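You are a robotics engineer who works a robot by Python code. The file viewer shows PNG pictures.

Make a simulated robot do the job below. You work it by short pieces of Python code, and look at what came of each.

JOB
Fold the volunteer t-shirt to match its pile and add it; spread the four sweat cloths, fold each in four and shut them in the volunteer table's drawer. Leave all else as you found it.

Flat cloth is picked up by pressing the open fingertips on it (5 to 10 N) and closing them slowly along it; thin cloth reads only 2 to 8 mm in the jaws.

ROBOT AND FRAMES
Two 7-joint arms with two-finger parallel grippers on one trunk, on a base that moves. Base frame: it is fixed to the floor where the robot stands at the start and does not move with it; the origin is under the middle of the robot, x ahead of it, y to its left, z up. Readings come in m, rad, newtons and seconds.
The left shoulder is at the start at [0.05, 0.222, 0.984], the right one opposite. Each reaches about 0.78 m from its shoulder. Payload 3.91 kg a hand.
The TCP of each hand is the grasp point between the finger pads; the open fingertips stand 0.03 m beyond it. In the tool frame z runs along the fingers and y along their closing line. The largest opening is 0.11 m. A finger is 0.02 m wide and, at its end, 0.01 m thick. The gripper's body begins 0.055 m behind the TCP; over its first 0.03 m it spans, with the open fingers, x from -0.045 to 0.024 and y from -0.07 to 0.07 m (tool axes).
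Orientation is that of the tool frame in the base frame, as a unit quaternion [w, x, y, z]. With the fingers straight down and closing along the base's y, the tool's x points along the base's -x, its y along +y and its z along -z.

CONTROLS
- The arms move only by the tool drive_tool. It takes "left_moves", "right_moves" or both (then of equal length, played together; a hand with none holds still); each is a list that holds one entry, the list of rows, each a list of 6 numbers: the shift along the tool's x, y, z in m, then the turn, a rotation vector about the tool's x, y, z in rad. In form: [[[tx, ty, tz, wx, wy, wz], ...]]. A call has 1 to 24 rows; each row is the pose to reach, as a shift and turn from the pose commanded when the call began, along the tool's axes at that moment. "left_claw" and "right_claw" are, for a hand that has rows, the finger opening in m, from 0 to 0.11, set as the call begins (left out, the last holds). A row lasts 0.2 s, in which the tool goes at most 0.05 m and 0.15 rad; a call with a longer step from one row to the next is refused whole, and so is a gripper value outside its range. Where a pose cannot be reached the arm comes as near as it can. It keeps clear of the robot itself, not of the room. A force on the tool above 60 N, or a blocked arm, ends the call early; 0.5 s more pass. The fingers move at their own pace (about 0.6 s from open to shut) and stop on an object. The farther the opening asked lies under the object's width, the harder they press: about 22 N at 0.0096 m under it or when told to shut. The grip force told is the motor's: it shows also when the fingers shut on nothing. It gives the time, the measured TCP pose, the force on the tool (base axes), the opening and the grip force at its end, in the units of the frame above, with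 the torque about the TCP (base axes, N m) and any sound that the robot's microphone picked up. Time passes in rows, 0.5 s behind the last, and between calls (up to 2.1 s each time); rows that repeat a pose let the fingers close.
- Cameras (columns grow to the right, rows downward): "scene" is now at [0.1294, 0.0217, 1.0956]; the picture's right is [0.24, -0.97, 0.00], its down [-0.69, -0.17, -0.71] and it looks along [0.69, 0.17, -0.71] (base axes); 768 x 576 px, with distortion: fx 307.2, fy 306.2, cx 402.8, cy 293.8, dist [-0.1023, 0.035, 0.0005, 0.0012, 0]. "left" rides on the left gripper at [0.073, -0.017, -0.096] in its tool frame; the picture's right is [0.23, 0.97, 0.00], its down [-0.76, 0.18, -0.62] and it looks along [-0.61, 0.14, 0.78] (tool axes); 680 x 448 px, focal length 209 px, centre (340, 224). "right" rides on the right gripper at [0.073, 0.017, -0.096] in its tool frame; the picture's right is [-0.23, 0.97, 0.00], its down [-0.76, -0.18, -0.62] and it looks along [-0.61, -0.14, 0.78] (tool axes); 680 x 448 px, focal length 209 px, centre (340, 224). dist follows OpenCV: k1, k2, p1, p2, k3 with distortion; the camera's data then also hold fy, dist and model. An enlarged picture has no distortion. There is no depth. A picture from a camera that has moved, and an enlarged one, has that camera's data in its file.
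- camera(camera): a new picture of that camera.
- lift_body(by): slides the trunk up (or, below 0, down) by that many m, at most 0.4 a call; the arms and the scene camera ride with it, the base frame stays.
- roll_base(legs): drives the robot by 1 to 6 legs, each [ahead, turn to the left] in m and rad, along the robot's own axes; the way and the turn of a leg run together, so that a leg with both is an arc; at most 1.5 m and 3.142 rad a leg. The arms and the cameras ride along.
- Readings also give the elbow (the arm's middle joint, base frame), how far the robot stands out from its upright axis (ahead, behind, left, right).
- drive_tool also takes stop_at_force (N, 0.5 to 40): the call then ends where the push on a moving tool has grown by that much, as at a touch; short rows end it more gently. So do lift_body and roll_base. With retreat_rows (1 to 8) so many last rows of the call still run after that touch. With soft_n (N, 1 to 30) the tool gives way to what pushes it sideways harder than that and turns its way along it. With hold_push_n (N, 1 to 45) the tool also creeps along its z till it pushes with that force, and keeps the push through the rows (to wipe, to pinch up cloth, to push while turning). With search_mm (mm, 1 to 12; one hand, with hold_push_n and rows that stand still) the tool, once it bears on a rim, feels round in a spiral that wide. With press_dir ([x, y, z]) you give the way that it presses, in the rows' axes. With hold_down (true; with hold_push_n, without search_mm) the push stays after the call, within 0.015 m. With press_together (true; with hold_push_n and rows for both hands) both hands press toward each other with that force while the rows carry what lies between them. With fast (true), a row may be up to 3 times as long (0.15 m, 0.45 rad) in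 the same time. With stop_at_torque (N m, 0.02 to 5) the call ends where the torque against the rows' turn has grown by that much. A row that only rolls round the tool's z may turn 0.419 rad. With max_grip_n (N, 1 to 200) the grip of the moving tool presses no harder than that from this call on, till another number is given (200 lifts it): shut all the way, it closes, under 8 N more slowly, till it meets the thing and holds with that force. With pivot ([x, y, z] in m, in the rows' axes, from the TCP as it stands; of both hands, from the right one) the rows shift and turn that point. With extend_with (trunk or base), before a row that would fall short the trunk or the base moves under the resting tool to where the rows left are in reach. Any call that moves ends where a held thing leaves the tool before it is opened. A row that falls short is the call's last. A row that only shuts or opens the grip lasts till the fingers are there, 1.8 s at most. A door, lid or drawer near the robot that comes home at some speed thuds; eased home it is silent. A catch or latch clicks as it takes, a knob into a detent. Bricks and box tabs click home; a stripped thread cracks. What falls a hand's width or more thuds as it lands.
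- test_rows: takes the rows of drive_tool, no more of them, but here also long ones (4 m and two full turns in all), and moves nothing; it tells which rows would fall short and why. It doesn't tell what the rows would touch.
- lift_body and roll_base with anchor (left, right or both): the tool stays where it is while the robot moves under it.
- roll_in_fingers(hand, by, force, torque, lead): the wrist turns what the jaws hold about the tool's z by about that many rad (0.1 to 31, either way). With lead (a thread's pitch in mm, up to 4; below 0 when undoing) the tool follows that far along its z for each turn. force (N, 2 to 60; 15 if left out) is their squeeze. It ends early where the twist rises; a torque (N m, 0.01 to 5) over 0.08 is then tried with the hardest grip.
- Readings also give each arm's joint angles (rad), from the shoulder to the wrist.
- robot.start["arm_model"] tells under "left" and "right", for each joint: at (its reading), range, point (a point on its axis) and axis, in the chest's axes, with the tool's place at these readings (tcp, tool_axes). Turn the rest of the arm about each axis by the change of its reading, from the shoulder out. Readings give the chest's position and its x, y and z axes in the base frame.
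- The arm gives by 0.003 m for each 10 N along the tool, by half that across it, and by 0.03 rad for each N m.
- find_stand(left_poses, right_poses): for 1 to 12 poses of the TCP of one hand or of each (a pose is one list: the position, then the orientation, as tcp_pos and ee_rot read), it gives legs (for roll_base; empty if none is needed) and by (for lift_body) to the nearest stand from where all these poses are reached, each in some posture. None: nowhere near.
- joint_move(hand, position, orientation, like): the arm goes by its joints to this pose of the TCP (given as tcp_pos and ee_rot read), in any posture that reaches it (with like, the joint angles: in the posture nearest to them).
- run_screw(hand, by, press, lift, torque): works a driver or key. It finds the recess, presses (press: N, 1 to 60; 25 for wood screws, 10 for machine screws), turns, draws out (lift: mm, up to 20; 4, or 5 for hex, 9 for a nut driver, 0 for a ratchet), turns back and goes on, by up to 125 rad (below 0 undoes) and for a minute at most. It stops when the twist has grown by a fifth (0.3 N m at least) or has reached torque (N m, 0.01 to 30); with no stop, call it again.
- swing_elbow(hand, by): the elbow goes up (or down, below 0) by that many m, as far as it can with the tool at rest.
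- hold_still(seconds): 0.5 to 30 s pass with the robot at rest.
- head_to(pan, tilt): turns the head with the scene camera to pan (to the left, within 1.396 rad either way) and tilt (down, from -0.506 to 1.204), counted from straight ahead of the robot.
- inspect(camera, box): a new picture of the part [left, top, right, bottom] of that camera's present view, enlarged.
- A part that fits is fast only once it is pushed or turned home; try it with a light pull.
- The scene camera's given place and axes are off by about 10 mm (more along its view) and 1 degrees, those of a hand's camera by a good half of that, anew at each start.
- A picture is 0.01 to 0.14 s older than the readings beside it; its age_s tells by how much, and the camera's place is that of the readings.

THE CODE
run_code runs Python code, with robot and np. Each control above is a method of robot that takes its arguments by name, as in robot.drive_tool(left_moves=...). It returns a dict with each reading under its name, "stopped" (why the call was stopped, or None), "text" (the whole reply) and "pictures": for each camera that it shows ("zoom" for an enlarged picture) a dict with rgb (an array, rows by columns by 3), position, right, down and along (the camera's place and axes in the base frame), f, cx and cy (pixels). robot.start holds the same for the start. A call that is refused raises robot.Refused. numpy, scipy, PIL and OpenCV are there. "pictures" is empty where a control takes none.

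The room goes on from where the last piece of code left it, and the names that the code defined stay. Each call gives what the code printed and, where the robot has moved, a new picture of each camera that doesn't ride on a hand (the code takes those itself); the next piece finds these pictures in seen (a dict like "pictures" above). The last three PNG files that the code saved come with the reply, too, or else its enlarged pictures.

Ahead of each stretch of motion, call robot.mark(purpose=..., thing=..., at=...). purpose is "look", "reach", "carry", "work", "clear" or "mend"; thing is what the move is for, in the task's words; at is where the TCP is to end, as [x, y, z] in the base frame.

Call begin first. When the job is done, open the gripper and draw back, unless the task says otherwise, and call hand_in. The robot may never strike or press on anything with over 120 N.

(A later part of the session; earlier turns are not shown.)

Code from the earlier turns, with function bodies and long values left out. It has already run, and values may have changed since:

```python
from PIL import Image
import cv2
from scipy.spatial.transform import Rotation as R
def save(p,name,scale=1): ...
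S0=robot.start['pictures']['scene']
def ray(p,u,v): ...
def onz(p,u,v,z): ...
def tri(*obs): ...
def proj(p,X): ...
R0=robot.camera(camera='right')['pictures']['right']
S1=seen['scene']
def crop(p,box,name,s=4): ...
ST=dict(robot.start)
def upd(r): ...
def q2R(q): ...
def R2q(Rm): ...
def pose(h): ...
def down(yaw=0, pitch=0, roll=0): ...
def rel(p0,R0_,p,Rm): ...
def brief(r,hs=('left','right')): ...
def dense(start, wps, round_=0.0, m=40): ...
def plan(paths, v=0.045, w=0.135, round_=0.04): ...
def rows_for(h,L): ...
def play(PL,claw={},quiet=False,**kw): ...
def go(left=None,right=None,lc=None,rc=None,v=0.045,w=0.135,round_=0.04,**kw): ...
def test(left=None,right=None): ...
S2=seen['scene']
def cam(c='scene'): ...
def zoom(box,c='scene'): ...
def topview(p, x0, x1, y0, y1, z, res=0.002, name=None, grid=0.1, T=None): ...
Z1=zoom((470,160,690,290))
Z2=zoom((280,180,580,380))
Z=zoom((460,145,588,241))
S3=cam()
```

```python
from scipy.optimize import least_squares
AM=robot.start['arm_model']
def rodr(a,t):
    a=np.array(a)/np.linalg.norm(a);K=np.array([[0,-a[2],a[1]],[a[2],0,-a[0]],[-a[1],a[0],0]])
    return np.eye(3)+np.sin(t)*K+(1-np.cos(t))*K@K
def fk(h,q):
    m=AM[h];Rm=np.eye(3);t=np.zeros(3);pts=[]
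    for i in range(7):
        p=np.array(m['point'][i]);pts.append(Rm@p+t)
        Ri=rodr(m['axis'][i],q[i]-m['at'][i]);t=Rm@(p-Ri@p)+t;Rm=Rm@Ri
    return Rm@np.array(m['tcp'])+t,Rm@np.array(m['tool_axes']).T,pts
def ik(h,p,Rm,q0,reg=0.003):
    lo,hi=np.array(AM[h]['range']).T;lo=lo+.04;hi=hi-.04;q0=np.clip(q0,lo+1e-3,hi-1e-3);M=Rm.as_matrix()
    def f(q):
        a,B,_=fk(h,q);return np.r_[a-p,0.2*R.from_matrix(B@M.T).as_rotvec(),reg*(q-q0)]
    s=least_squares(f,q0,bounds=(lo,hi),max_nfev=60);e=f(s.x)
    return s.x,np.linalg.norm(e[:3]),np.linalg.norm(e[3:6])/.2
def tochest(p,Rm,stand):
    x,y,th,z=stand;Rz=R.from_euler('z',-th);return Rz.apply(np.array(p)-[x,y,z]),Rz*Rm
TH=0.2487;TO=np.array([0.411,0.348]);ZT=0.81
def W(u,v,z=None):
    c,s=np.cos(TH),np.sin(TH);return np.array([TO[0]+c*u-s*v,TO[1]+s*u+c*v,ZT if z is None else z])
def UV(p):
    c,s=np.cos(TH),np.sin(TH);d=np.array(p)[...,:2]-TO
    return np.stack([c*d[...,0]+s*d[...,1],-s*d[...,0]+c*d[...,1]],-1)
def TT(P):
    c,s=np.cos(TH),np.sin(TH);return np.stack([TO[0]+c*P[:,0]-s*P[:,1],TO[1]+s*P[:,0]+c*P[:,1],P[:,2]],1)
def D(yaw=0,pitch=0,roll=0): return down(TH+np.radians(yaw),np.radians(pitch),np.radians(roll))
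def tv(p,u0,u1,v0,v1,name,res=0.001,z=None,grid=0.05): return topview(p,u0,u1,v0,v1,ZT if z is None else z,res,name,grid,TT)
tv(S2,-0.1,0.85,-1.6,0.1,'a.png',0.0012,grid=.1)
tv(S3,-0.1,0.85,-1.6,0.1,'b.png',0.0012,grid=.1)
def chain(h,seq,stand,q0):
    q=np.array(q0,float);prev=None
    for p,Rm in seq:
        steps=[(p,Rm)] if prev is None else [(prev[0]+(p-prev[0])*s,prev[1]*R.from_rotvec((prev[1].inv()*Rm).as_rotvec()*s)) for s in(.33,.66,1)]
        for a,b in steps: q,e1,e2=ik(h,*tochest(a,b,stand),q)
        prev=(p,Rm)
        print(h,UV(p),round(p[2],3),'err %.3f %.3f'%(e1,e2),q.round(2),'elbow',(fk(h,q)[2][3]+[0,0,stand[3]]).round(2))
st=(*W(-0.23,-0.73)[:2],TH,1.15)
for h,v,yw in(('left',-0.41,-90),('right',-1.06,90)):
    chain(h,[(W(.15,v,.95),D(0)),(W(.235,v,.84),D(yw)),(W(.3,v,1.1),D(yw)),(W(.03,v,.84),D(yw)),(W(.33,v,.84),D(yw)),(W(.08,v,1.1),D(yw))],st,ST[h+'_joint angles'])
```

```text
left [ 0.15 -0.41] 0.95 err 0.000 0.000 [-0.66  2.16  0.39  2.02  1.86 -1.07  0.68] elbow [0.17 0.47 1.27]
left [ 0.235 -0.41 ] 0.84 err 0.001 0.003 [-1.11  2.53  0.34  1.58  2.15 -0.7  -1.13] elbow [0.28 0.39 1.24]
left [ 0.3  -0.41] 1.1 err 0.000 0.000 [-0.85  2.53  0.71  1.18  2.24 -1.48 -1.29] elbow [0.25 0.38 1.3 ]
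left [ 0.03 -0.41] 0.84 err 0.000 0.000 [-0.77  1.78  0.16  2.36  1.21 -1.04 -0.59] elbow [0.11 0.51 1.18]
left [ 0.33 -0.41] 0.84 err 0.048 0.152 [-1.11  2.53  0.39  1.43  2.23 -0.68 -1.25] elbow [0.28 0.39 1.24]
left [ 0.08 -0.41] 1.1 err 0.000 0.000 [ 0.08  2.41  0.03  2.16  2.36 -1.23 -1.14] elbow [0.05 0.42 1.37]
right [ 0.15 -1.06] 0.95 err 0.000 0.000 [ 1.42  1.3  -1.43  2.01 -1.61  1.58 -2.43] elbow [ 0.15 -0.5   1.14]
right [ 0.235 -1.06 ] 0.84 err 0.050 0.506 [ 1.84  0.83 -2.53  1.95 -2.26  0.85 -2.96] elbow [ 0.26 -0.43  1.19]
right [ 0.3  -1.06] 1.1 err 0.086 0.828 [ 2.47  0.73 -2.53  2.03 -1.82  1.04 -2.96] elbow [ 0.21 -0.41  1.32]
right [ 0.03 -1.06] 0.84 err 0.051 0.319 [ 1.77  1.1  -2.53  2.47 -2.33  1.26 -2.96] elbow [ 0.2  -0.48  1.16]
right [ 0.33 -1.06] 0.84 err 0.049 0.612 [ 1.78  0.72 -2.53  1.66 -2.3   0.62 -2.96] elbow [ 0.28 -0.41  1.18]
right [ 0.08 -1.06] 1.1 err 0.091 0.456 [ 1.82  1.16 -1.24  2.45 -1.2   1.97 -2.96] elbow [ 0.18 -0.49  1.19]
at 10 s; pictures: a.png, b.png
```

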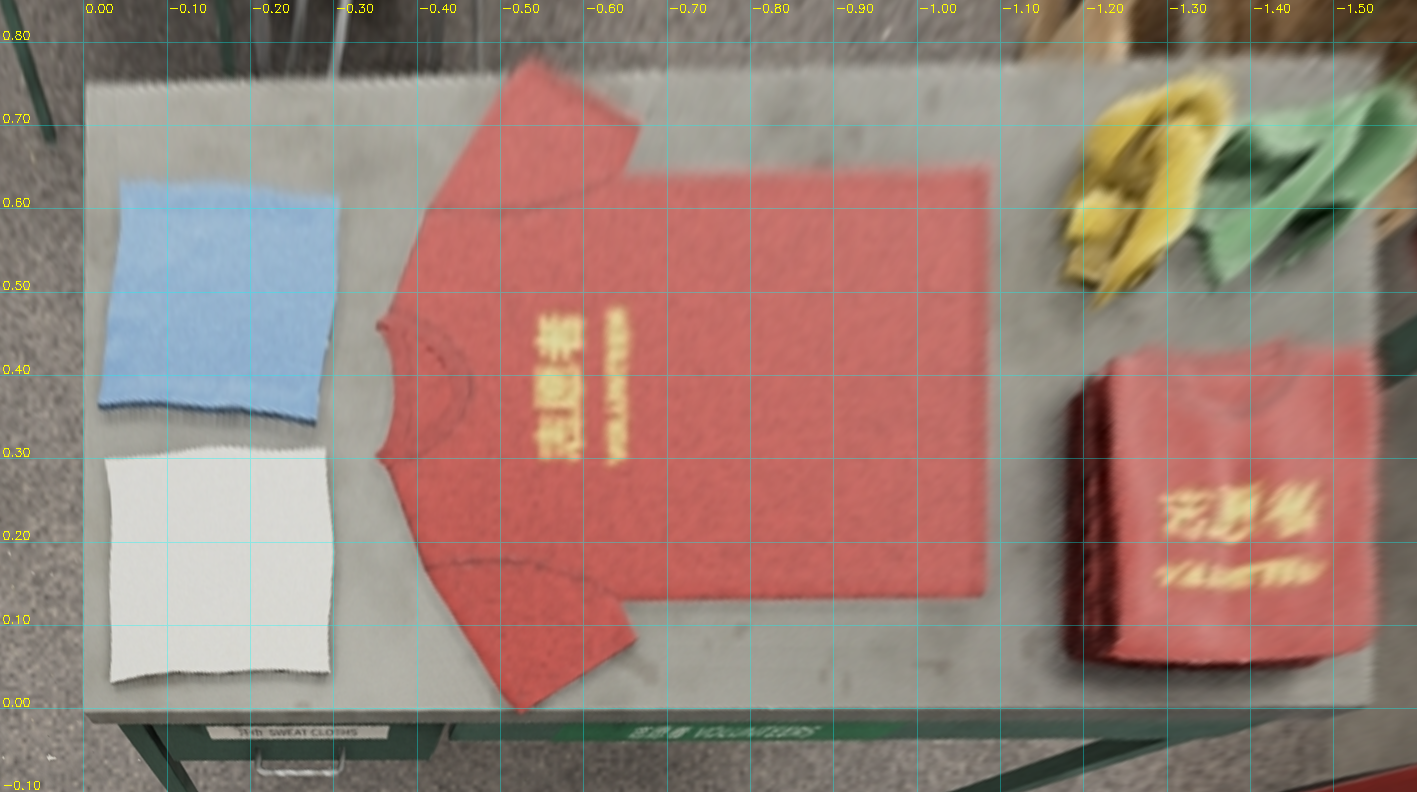

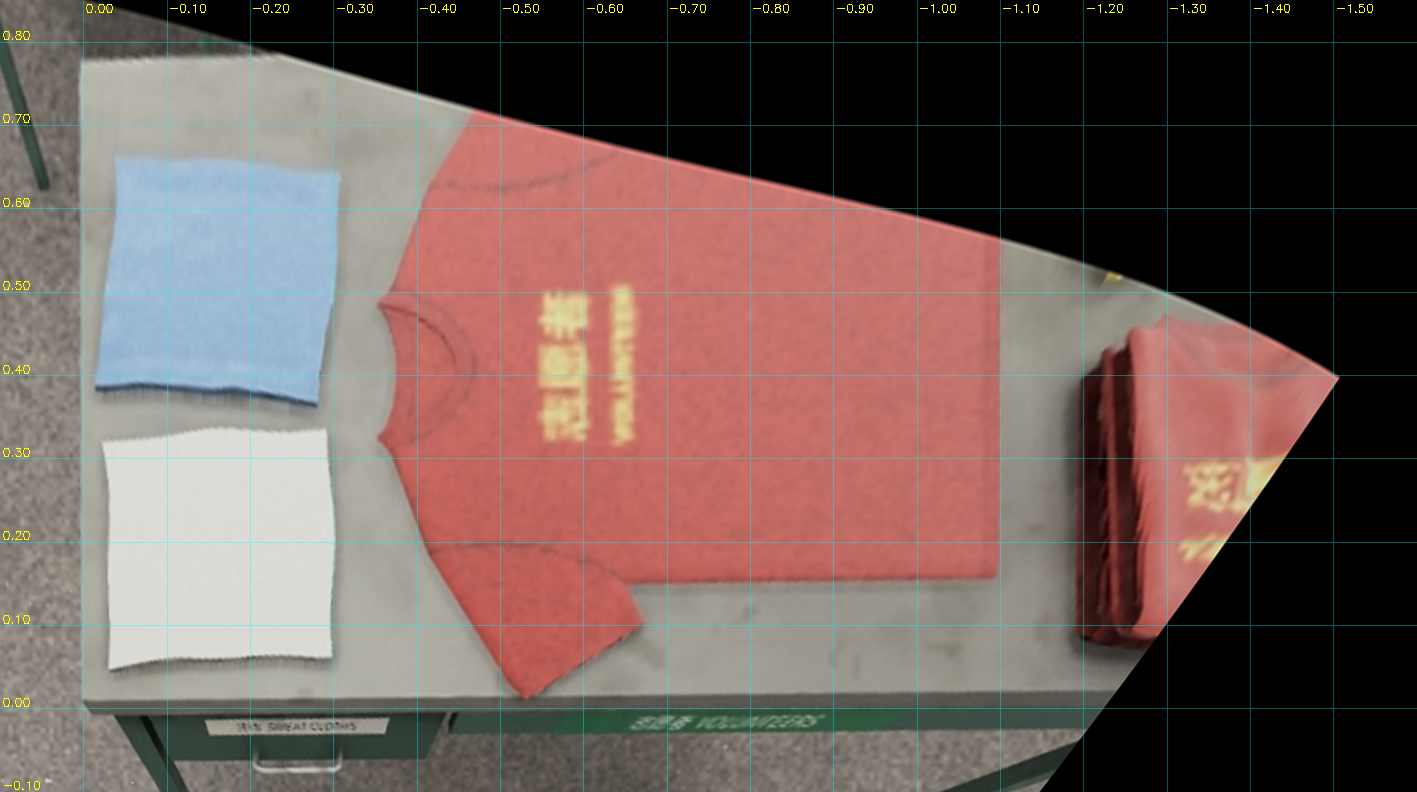

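```python
sift=cv2.SIFT_create(nfeatures=6000,contrastThreshold=0.015)
def feats(p):
    g=cv2.cvtColor(p['rgb'],cv2.COLOR_RGB2GRAY);g=cv2.resize(g,None,fx=2,fy=2,interpolation=cv2.INTER_CUBIC)
    k,d=sift.detectAndCompute(g,None);return (np.array([x.pt for x in k])+.5)/2-.5,d
def normxy(p,uv):
    uv=np.array(uv,float).reshape(-1,1,2);fx=p['f'];fy=p.get('fy',fx)
    K=np.array([[fx,0,p['cx']],[0,fy,p['cy']],[0,0,1]])
    return cv2.undistortPointsIter(uv,K,np.array(p.get('dist',np.zeros(5)),float),None,None,(3,50,1e-9))[:,0]
def fix(p,e):
    q=dict(p);M=np.stack([p['right'],p['down'],p['along']],1);M2=M@R.from_rotvec(e[:3]).as_matrix()
    q['position']=np.array(p['position'])+M@e[3:6];q['right'],q['down'],q['along']=M2.T;return q
def rays(p,xy):
    d=np.array(p['along'])+xy[:,:1]*np.array(p['right'])+xy[:,1:]*np.array(p['down']);return d/np.linalg.norm(d,axis=1,keepdims=True)
def epi(pa,pb,xa,xb):
    da,db=rays(pa,xa),rays(pb,xb);b=np.array(pb['position'])-pa['position'];n=np.cross(b,da);n/=np.linalg.norm(n,axis=1,keepdims=True)
    return (n*db).sum(1)
P_={'S0':S0,'S1':S1,'S2':S2,'S3':S3};F={k:feats(p) for k,p in P_.items()}
bf=cv2.BFMatcher();M_=[]
import itertools
for a,b in itertools.combinations(P_,2):
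    m=bf.knnMatch(F[a][1],F[b][1],k=2);m=[x for x,y in m if x.distance<0.72*y.distance]
    ua=np.array([F[a][0][x.queryIdx] for x in m]);ub=np.array([F[b][0][x.trainIdx] for x in m])
    if len(m)<5: continue
    xa,xb=normxy(P_[a],ua),normxy(P_[b],ub);e=epi(P_[a],P_[b],xa,xb);ok=abs(e)<0.04
    print(a,b,len(m),ok.sum(),np.median(e[ok]),np.std(e[ok]))
    M_.append((a,b,xa[ok],xb[ok],ua[ok],ub[ok]))
crop(S3,(200,0,560,250),'a.png',4);crop(S2,(140,190,500,470),'b.png',4)
crop(S0,(150,130,650,400),'c.png',3)
```

```text
S0 S1 164 136 -0.012804711943913749 0.0030650740077594395
S0 S2 257 228 -0.0010550610409162612 0.0036540299424446154
S0 S3 733 714 0.0010863350521975942 0.002903297193452979
S1 S2 240 199 -0.00012371592570959572 0.003623858288253271
S1 S3 251 214 0.005177197630958835 0.011979955311023032
S2 S3 321 292 -0.006575963480937301 0.0032980631120675744
at 10 s; pictures: a.png, b.png, c.png
```

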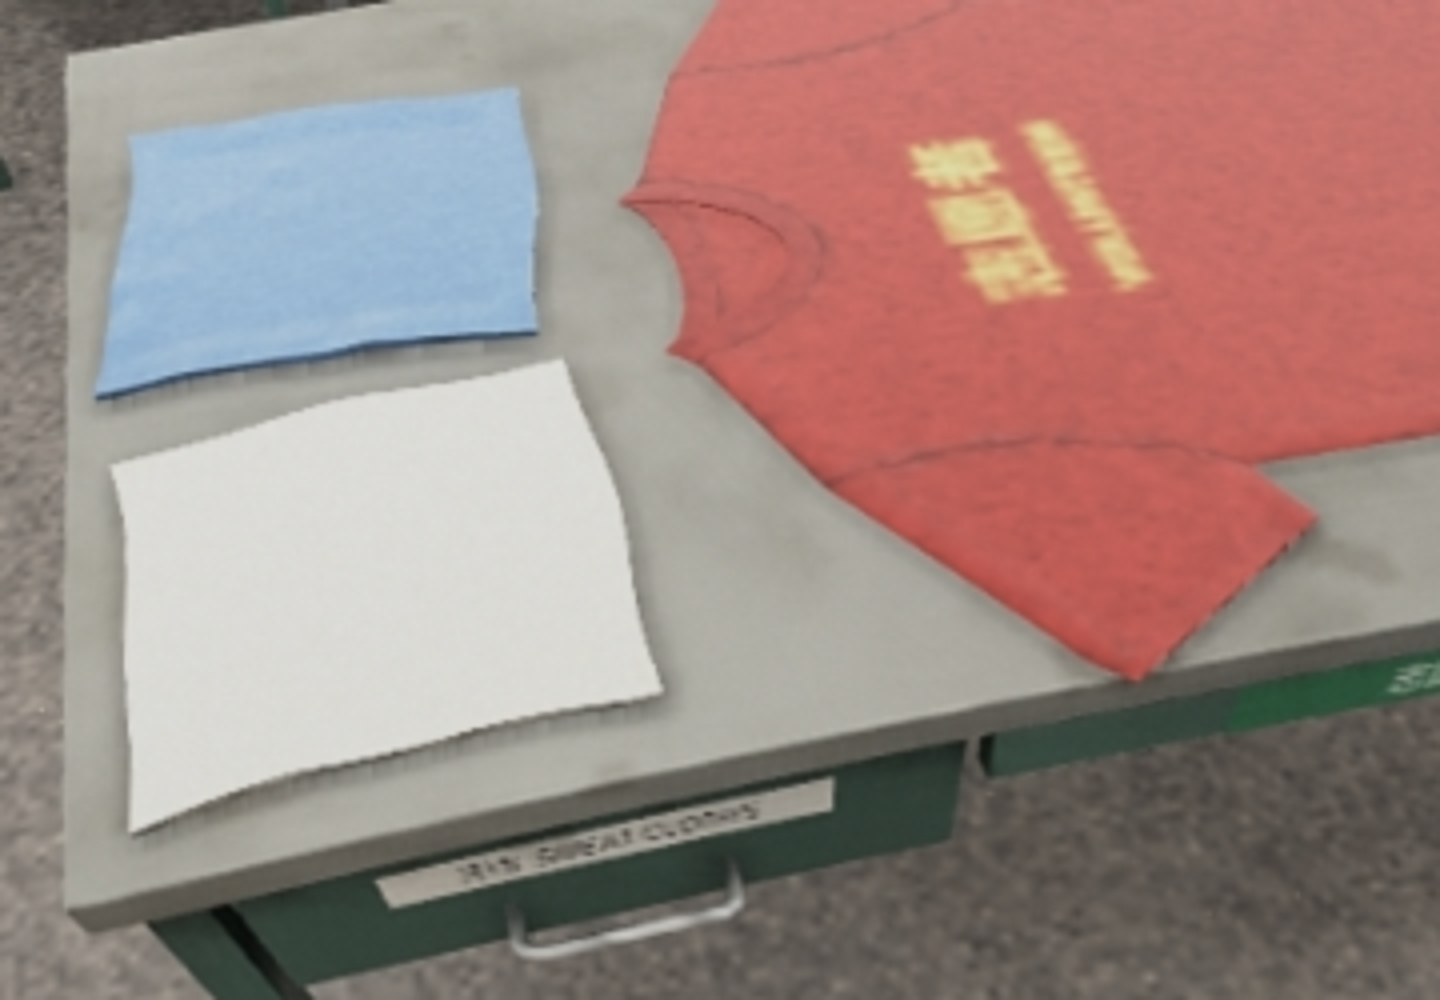

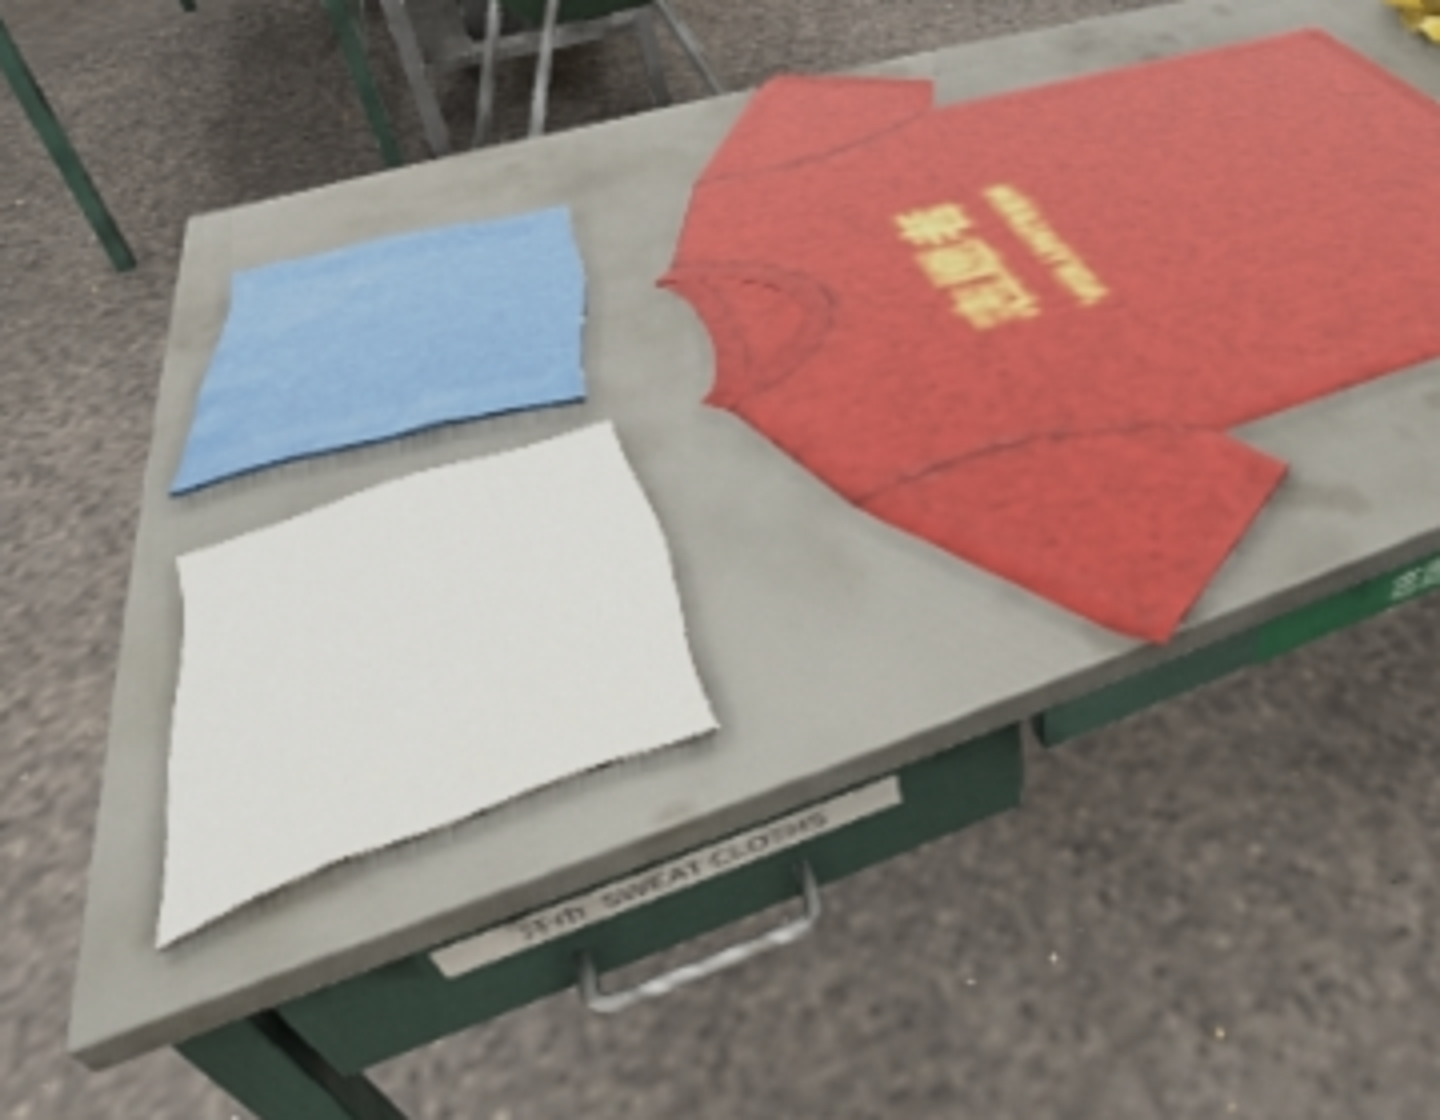

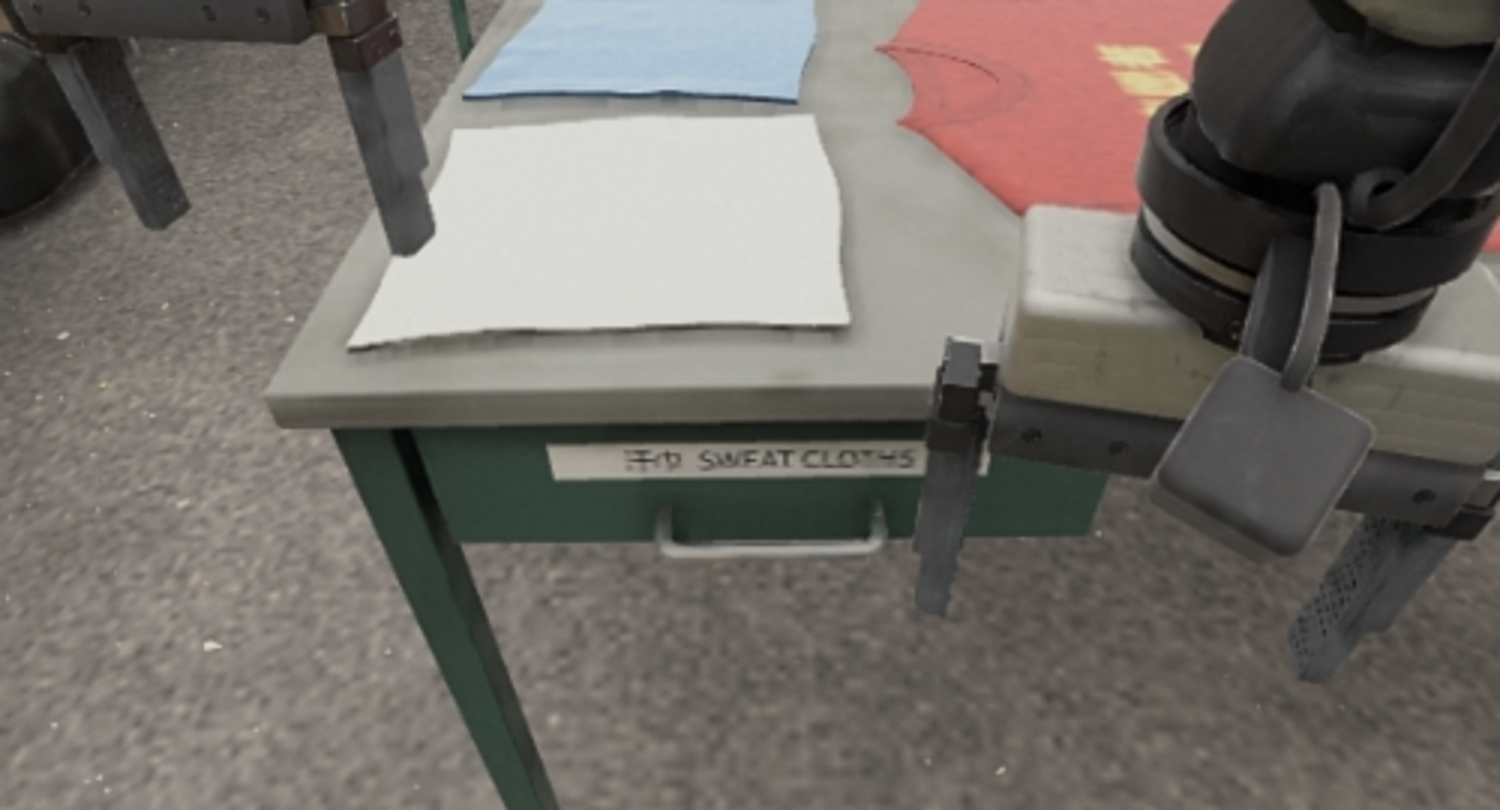

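```python
def res_e(e):
    out=[]
    for a,b,xa,xb,_,_ in M_:
        out.append(epi(fix(P_[a],e),fix(P_[b],e),xa,xb)*307)
    return np.r_[np.concatenate(out),e[:3]/0.02*.3,e[3:]/0.01*.3]
s=least_squares(res_e,np.zeros(6),loss='soft_l1',f_scale=0.3,x_scale=0.01);E=s.x
print(E,np.median(abs(res_e(E))),np.median(abs(res_e(0*E))))
J=s.jac;print('sd',np.sqrt(np.diag(np.linalg.inv(J.T@J)))*.3)
c3=lambda x,y:(200+x/4-.5,y/4-.5);c2=lambda x,y:(140+x/4-.5,190+y/4-.5);c0=lambda x,y:(150+x/3-.5,130+y/3-.5)
PT={'tabNL':((66,908),(69,1050),(266,394)),'whNL':((132,833),(158,948),(347,348)),'whNR':((662,692),(718,727),(850,323)),
'whFR':((565,359),(611,421),(813,115)),'whFL':((110,466),(176,557),(453,130)),'blNL':((95,398),(169,494),(462,97)),'blNR':((539,331),(585,397),(798,100)),
'colF':((620,203),(655,284),(876,48)),'colN':((667,352),(703,403),(896,123)),'labL':((375,880),(430,953),(548,445)),'hL':((527,952),(603,1005),(668,549)),'hR':((735,908),(810,928),(876,546))}
for k,(a,b,c) in PT.items():
    x,e=tri((fix(S3,E),*c3(*a)),(fix(S2,E),*c2(*b)),(fix(S0,E),*c0(*c)));print(k,x,UV(x),np.round(e,4))
# floor check
a,b,xa,xb,ua,ub=M_[2]
zz=[tri((fix(P_[a],E),*i),(fix(P_[b],E),*j))[0][2] for i,j in zip(ua,ub)];print('floor z',np.percentile(zz,[10,25,50,75]))
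for h,tip in(('left',[(167,220),(412,247)]),('right',[(932,610),(1312,675)])):
    p=np.array(robot.start[h+'_tcp_pos']);Rm=q2R(robot.start[h+'_ee_rot'])
    print(h,proj(fix(S0,E),[p+Rm.apply([0,.06,.03]),p+Rm.apply([0,-.06,.03])]).round(1).tolist(),proj(S0,[p+Rm.apply([0,.06,.03]),p+Rm.apply([0,-.06,.03])]).round(1).tolist(),[c0(*t) for t in tip])
```

```text
[-0.0071 -0.0076  0.0076 -0.0043  0.0021  0.0205] 0.07436024329156285 1.1674243117166188
sd [0.0002 0.0002 0.0001 0.0002 0.0003 0.0001]
tabNL [0.4201 0.3542 0.7993] [0.0103 0.0038] [0.0003 0.0002 0.0004]
whNL [0.4575 0.3275 0.8045] [ 0.04   -0.0313] [0.0002 0.0002 0.0002]
whNR [0.5283 0.0787 0.8079] [ 0.0475 -0.2899] [0.0001 0.0004 0.0004]
whFR [0.7799 0.1473 0.8072] [ 0.3081 -0.2854] [0.0006 0.0004 0.001 ]
whFL [0.711  0.3989 0.8051] [ 0.3033 -0.0245] [0.0007 0.0005 0.0002]
blNL [0.7719 0.4236 0.8037] [ 0.3684 -0.0155] [0.0008 0.0006 0.0003]
blNR [0.8118 0.166  0.8042] [ 0.3437 -0.275 ] [0.001  0.001  0.0001]
colF [0.9389 0.1264 0.8031] [ 0.4571 -0.3447] [0.0006 0.0009 0.0007]
colN [0.7916 0.0896 0.802 ] [ 0.3053 -0.3441] [0.0005 0.0003 0.0001]
labL [0.466  0.2291 0.7485] [ 0.024  -0.1287] [0.0006 0.0002 0.0004]
hL [0.4504 0.1598 0.6994] [-0.0081 -0.1921] [0.0012 0.0015 0.0004]
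hR [0.4636 0.0493 0.717 ] [-0.0226 -0.3025] [0.0014 0.0013 0.0008]
floor z [-0.0052  0.0006  0.0052  0.0103]
left [[203.9, 202.8], [285.4, 211.3]] [[208.5, 209.1], [286.5, 218.5]] [(205.16666666666666, 202.83333333333331), (286.83333333333337, 211.83333333333331)]
right [[457.6, 326.7], [580.9, 348.4]] [[447.7, 329.1], [562.7, 350.2]] [(460.1666666666667, 332.83333333333337), (586.8333333333333, 354.5)]
at 10 s; pictures: none, as the robot has not moved
```

```python
ZT=0.80
CE={'scene':E,'left':np.zeros(6),'right':np.zeros(6)}
def cam(c='scene'): return fix(robot.camera(camera=c)['pictures'][c],CE[c])
def zoomfix(z,c): return fix(z,CE[c])
def zoom(box,c='scene'): return zoomfix(robot.inspect(camera=c,box=[int(b) for b in box])['pictures']['zoom'],c)
S2f=fix(S2,E)
for uv in [(156.8,452),(186.6,243.7),(684,246),(526,173.5)]: print(onz(S2f,*uv,0.80))
a=onz(S2f,156.8,452,.8);b=onz(S2f,684,246,.8);TH=float(np.arctan2(b[0]-a[0],-(b[1]-a[1])));TO=a[:2];print(TH,np.linalg.norm(a-b))
tv(S2f,-0.1,0.85,-1.6,0.1,'a.png',0.0012,grid=.1)
tv(S2f,-0.05,0.8,-1.6,-1.0,'b.png',0.0008,z=0.845,grid=.05)
```

```text
[0.4195 0.3536 0.8   ]
[1.1464 0.5364 0.8   ]
[ 0.7753 -1.0894  0.8   ]
[ 1.4982 -0.904   0.8   ]
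0.24175148055631995 1.4862422779234818
at 10 s; pictures: a.png, b.png
```

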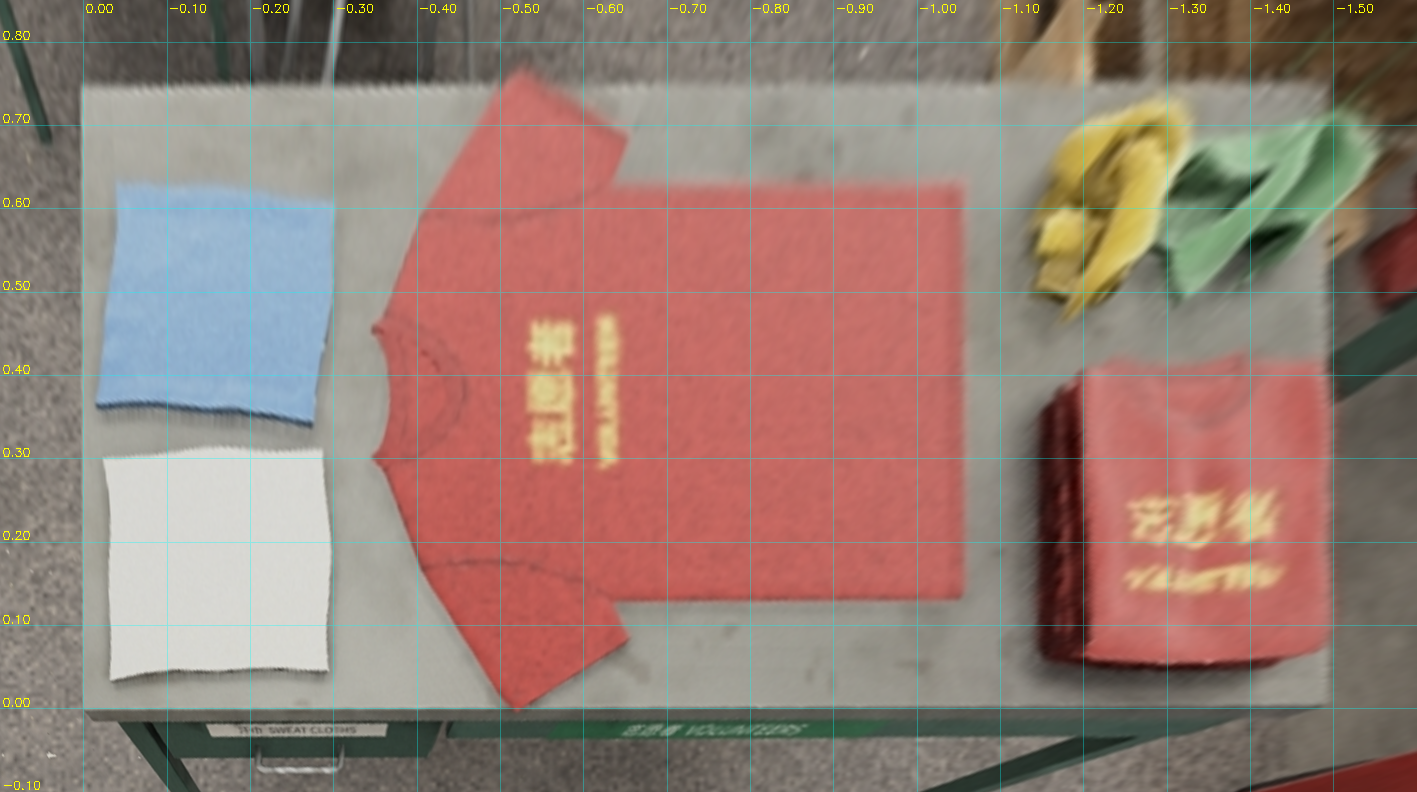

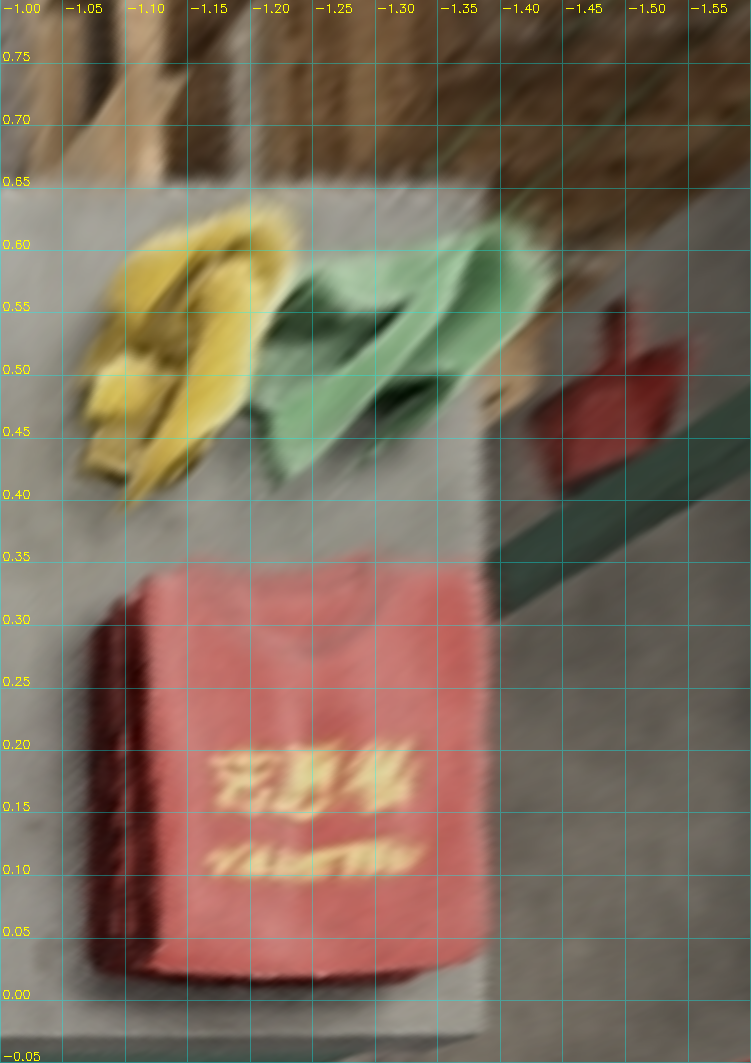

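```python
st=(*W(-0.23,-0.72)[:2],TH,1.15)
rng=np.random.default_rng(0)
for h,v in(('left',-0.40),('right',-1.04)):
    lo,hi=np.array(AM[h]['range']).T;sols=[]
    for i in range(30):
        q,e1,e2=ik(h,*tochest(W(.33,v,.83),D(-90),st),rng.uniform(lo,hi),reg=1e-4)
        if e1<.002 and e2<.01: sols.append(q)
    for q in sorted(sols,key=lambda q:q[0]): print(h,q.round(2),fk(h,q)[2][3].round(2))
```

```text
left [ 0.84  0.29 -0.16  0.98 -2.82  1.8   1.54] [ 0.28  0.3  -0.18]
left [ 0.89  0.43 -0.47  0.98  0.64 -1.73 -1.46] [ 0.27  0.34 -0.16]
left [ 0.91  0.46 -0.54  0.98  0.71 -1.71 -1.43] [ 0.27  0.35 -0.15]
left [ 0.92  0.49 -0.61  0.98  0.77 -1.69 -1.41] [ 0.27  0.35 -0.15]
left [ 0.96  0.53 -0.73  0.98 -2.27  1.65  1.77] [ 0.27  0.36 -0.14]
left [ 1.06  0.6  -0.98  0.98 -2.07  1.55  1.83] [ 0.28  0.38 -0.12]
left [ 1.07  0.61 -1.02  0.98 -2.04  1.54  1.84] [ 0.28  0.38 -0.11]
left [ 1.09 -0.24  1.07  0.98  2.16  1.6   0.96] [ 0.31  0.17 -0.13]
left [ 1.5  -0.26  1.96  0.98  1.39  1.2   0.87] [ 0.34  0.16 -0.03]
left [ 1.52 -0.25  2.01  0.98  1.35  1.17  0.88] [ 0.34  0.16 -0.02]
left [ 1.55 -0.24  2.08  0.98 -1.86 -1.14 -2.25] [ 0.34  0.17 -0.01]
left [ 1.56 -0.24  2.09  0.98 -1.87 -1.14 -2.25] [ 0.34  0.17 -0.01]
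left [ 1.67 -0.15  2.37  0.98 -2.16 -1.01 -2.18] [0.35 0.19 0.01]
left [ 1.69  0.52 -2.44  0.98 -0.96  1.    1.8 ] [0.31 0.36 0.02]
left [ 1.72  0.49 -2.52  0.98 -0.87  0.97  1.77] [0.32 0.35 0.02]
right [ 0.86  0.38 -0.35  0.98  0.52 -1.76  1.63] [ 0.27 -0.33 -0.17]
right [ 0.87 -0.    0.4   0.98 -0.32 -1.8   1.23] [ 0.29 -0.23 -0.18]
right [ 0.92  0.49 -0.6   0.98  0.76 -1.69  1.73] [ 0.27 -0.35 -0.15]
right [ 0.96 -0.13  0.71  0.98  2.5   1.73 -2.06] [ 0.3  -0.2  -0.16]
right [ 0.98  0.55 -0.78  0.98  0.91 -1.63  1.78] [ 0.27 -0.37 -0.13]
right [ 1.01 -0.19  0.87  0.98  2.34  1.67 -2.12] [ 0.31 -0.18 -0.15]
right [ 1.08  0.61 -1.05  0.98  1.12 -1.53  1.84] [ 0.28 -0.38 -0.11]
right [ 1.1   0.62 -1.08  0.98  1.15 -1.52  1.85] [ 0.28 -0.38 -0.11]
right [ 1.33  0.67 -1.59  0.98 -1.64  1.33 -1.25] [ 0.29 -0.39 -0.06]
right [ 1.4   0.66 -1.73  0.98  1.61 -1.27  1.9 ] [ 0.29 -0.39 -0.05]
right [ 1.41 -0.29  1.76  0.98 -1.57 -1.29  0.87] [ 0.34 -0.16 -0.05]
right [ 1.41  0.66 -1.77  0.98 -1.51  1.26 -1.24] [ 0.29 -0.39 -0.04]
right [ 1.43  0.66 -1.81  0.98 -1.48  1.24 -1.25] [ 0.29 -0.39 -0.04]
right [ 1.47  0.65 -1.9   0.98  1.73 -1.21  1.89] [ 0.3  -0.39 -0.03]
right [ 1.49 -0.27  1.92  0.98  1.43  1.21 -2.27] [ 0.34 -0.16 -0.03]
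right [ 1.5   0.64 -1.95  0.98 -1.38  1.19 -1.25] [ 0.3  -0.38 -0.03]
right [ 1.54  0.62 -2.06  0.98  1.85 -1.15  1.88] [ 0.3  -0.38 -0.02]
right [ 1.59  0.6  -2.17  0.98  1.94 -1.1   1.86] [ 0.31 -0.38 -0.01]
right [ 1.63  0.57 -2.28  0.98  2.04 -1.06  1.84] [ 0.31 -0.37  0.  ]
right [ 1.64  0.57 -2.29  0.98  2.05 -1.05  1.84] [ 0.31 -0.37  0.  ]
right [ 1.71 -0.1   2.52  0.98 -2.33 -0.95  1.01] [ 0.35 -0.2   0.03]
at 10 s; pictures: none, as the robot has not moved
```

```python
def wrap(a): return (a+np.pi)%(2*np.pi)-np.pi
def legs_to(x,y,th,back=False):
    x0,y0,t0=ST['robot x, y, heading'];d=np.hypot(x-x0,y-y0);a=np.arctan2(y-y0,x-x0)
    if back: a=wrap(a+np.pi);d=-d
    return [[0,float(wrap(a-t0))],[float(d),0],[0,float(wrap(th-a))]]
g=W(-0.24,-0.72);L=legs_to(g[0],g[1],TH);print(L,g)
robot.mark(purpose='reach',thing='volunteer t-shirt',at=list(map(float,W(0.24,-0.40,0.83))))
r=upd(robot.roll_base(legs=L));brief(r);print(UV(np.array(ST['robot x, y, heading'][:2])))
r=upd(robot.head_to(pan=0.0,tilt=0.85))
A=cam();tv(A,-0.1,0.85,-1.6,0.1,'a.png',0.0012,grid=.1)
```

```text
[[0, -0.841294849532483], [0.5417182776180519, 0], [0, 1.0840463300888032]] [ 0.3589 -0.4029  0.8   ]
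t 19.2 stopped: stopped in leg 2: the robot was blocked (the scanner: something stands in the base's way); the commanded pose is now the measured one | base [0.3614, -0.3913, -0.837] chest z 1.203
  left [ 0.8622 -0.4969  1.1475] F [-0.2, 1.1, 1.0] open 0.11 grip 0.1 q [-0.499, 2.309, 0.569, 1.787, 2.182, -1.391, 0.548]
  right [ 0.2753 -0.8334  0.9499] F [1.9, -0.1, -0.7] open 0.11 grip 0.0 q [1.25, 1.676, -1.531, 2.332, -1.74, 1.346, -2.714]
  # stops so far: 1
  # stopped in leg 2: the robot was blocked (the scanner: something stands in the base's way); the commanded pose is now the measured one
[-0.2347 -0.7093]
at 20 s; pictures: scene, a.png
```

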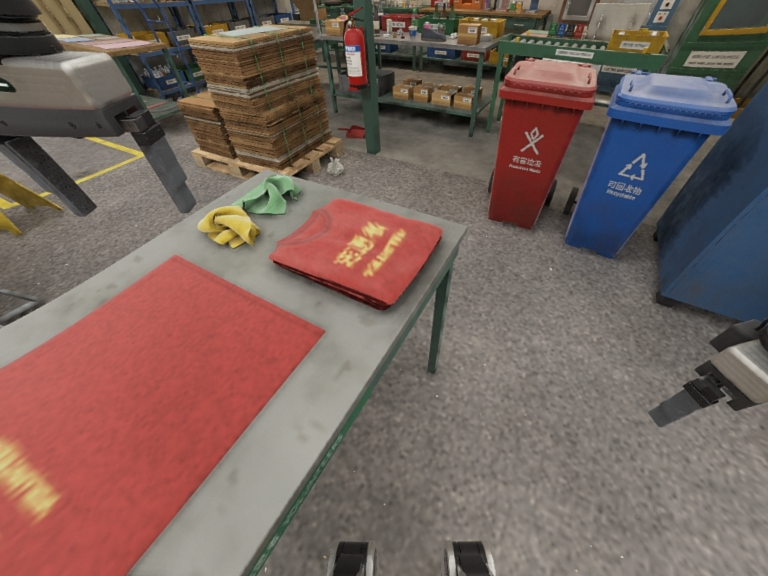

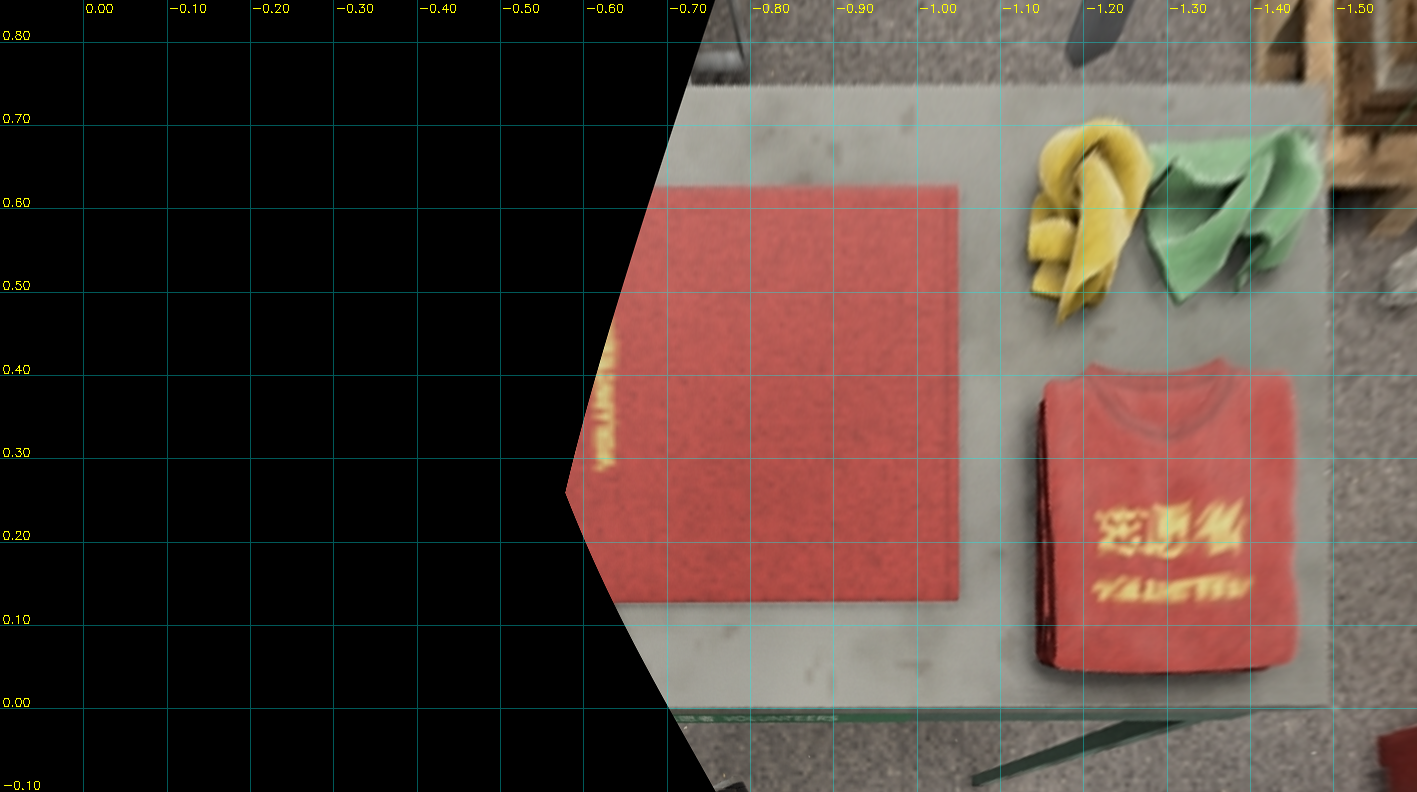

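```python
print(ST['stands out'],r['text'])
def asif(p,Rm,stand):
    # a pose planned for 'stand', expressed for the base where it is now
    x,y,t=ST['robot x, y, heading'];Rz=R.from_euler('z',t-stand[2])
    return Rz.apply(np.array(p)-[stand[0],stand[1],0])+[x,y,0],Rz*Rm
st=(*W(-0.235,-0.71)[:2],TH)
for h,v in(('left',-0.40),('right',-1.035)):
    seq=[(W(.24,v,.9),D(-90)),(W(.24,v,.83),D(-90)),(W(.3,v,1.1),D(-90)),(W(.03,v,.84),D(-90)),(W(.31,v,.83),D(-90)),(W(.08,v,1.1),D(-90)),(W(.32,v,.83),D(-90))]
    print(h,test(**{h:[asif(*x,st) for x in seq]}))
Z=zoom((255,180,455,330));save(Z,'a.png',1.5);ZA=Z
Z=zoom((185,160,313,256));save(Z,'b.png',1.5)
tv(ZA,0,0.45,-1.5,-1.1,'c.png',0.0005,z=0.83)
```

```text
[0.46, 0.29, 0.51, 0.58] clock: 20.5
left_tcp_pos: [0.8622, -0.4969, 1.1475]
left_ee_rot: [0.0, 0.404, 0.915, 0.0]
left_ft_force: [-0.1, 1.1, 0.9]
left_torque: [-0.13, 0.11, -0.09]
left_opening: 0.11
left_gripper_force: 0.1
left_joint angles: [-0.499, 2.309, 0.569, 1.787, 2.182, -1.391, 0.548]
left_elbow: [0.792, -0.22, 1.378]
right_tcp_pos: [0.2753, -0.8334, 0.9499]
right_ee_rot: [0.001, 0.288, 0.958, 0.002]
right_ft_force: [1.8, -0.2, -0.8]
right_torque: [-0.06, 0.25, 0.03]
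right_opening: 0.11
right_gripper_force: 0.1
right_joint angles: [1.25, 1.676, -1.531, 2.332, -1.74, 1.346, -2.714]
right_elbow: [0.001, -0.771, 1.207]
trunk travel left (down, up): [-0.445, 0.037]
robot x, y, heading: [0.3614, -0.3913, -0.837]
stands out: [0.46, 0.29, 0.51, 0.58]
chest position: [0.3594, -0.3913, 1.203]
chest axes: [[0.6733, -0.7393, 0.0], [0.7393, 0.6733, 0.0], [0.0, 0.0, 1.0]]
head pan, tilt: [-0.002, 0.848]
stops so far: 1
left left hand would fall short: row 2, 3, 5, 6, 7 (row 2: joint 1, 2 at its end (1 is at the shoulder); short by 0.059 m and 0.0 rad; another posture of the arm reaches the last pose; with extend_with the robot looks for a place from which the rows are in reach)
right every row is in reach
at 20 s; pictures: scene, a.png, b.png, c.png
```

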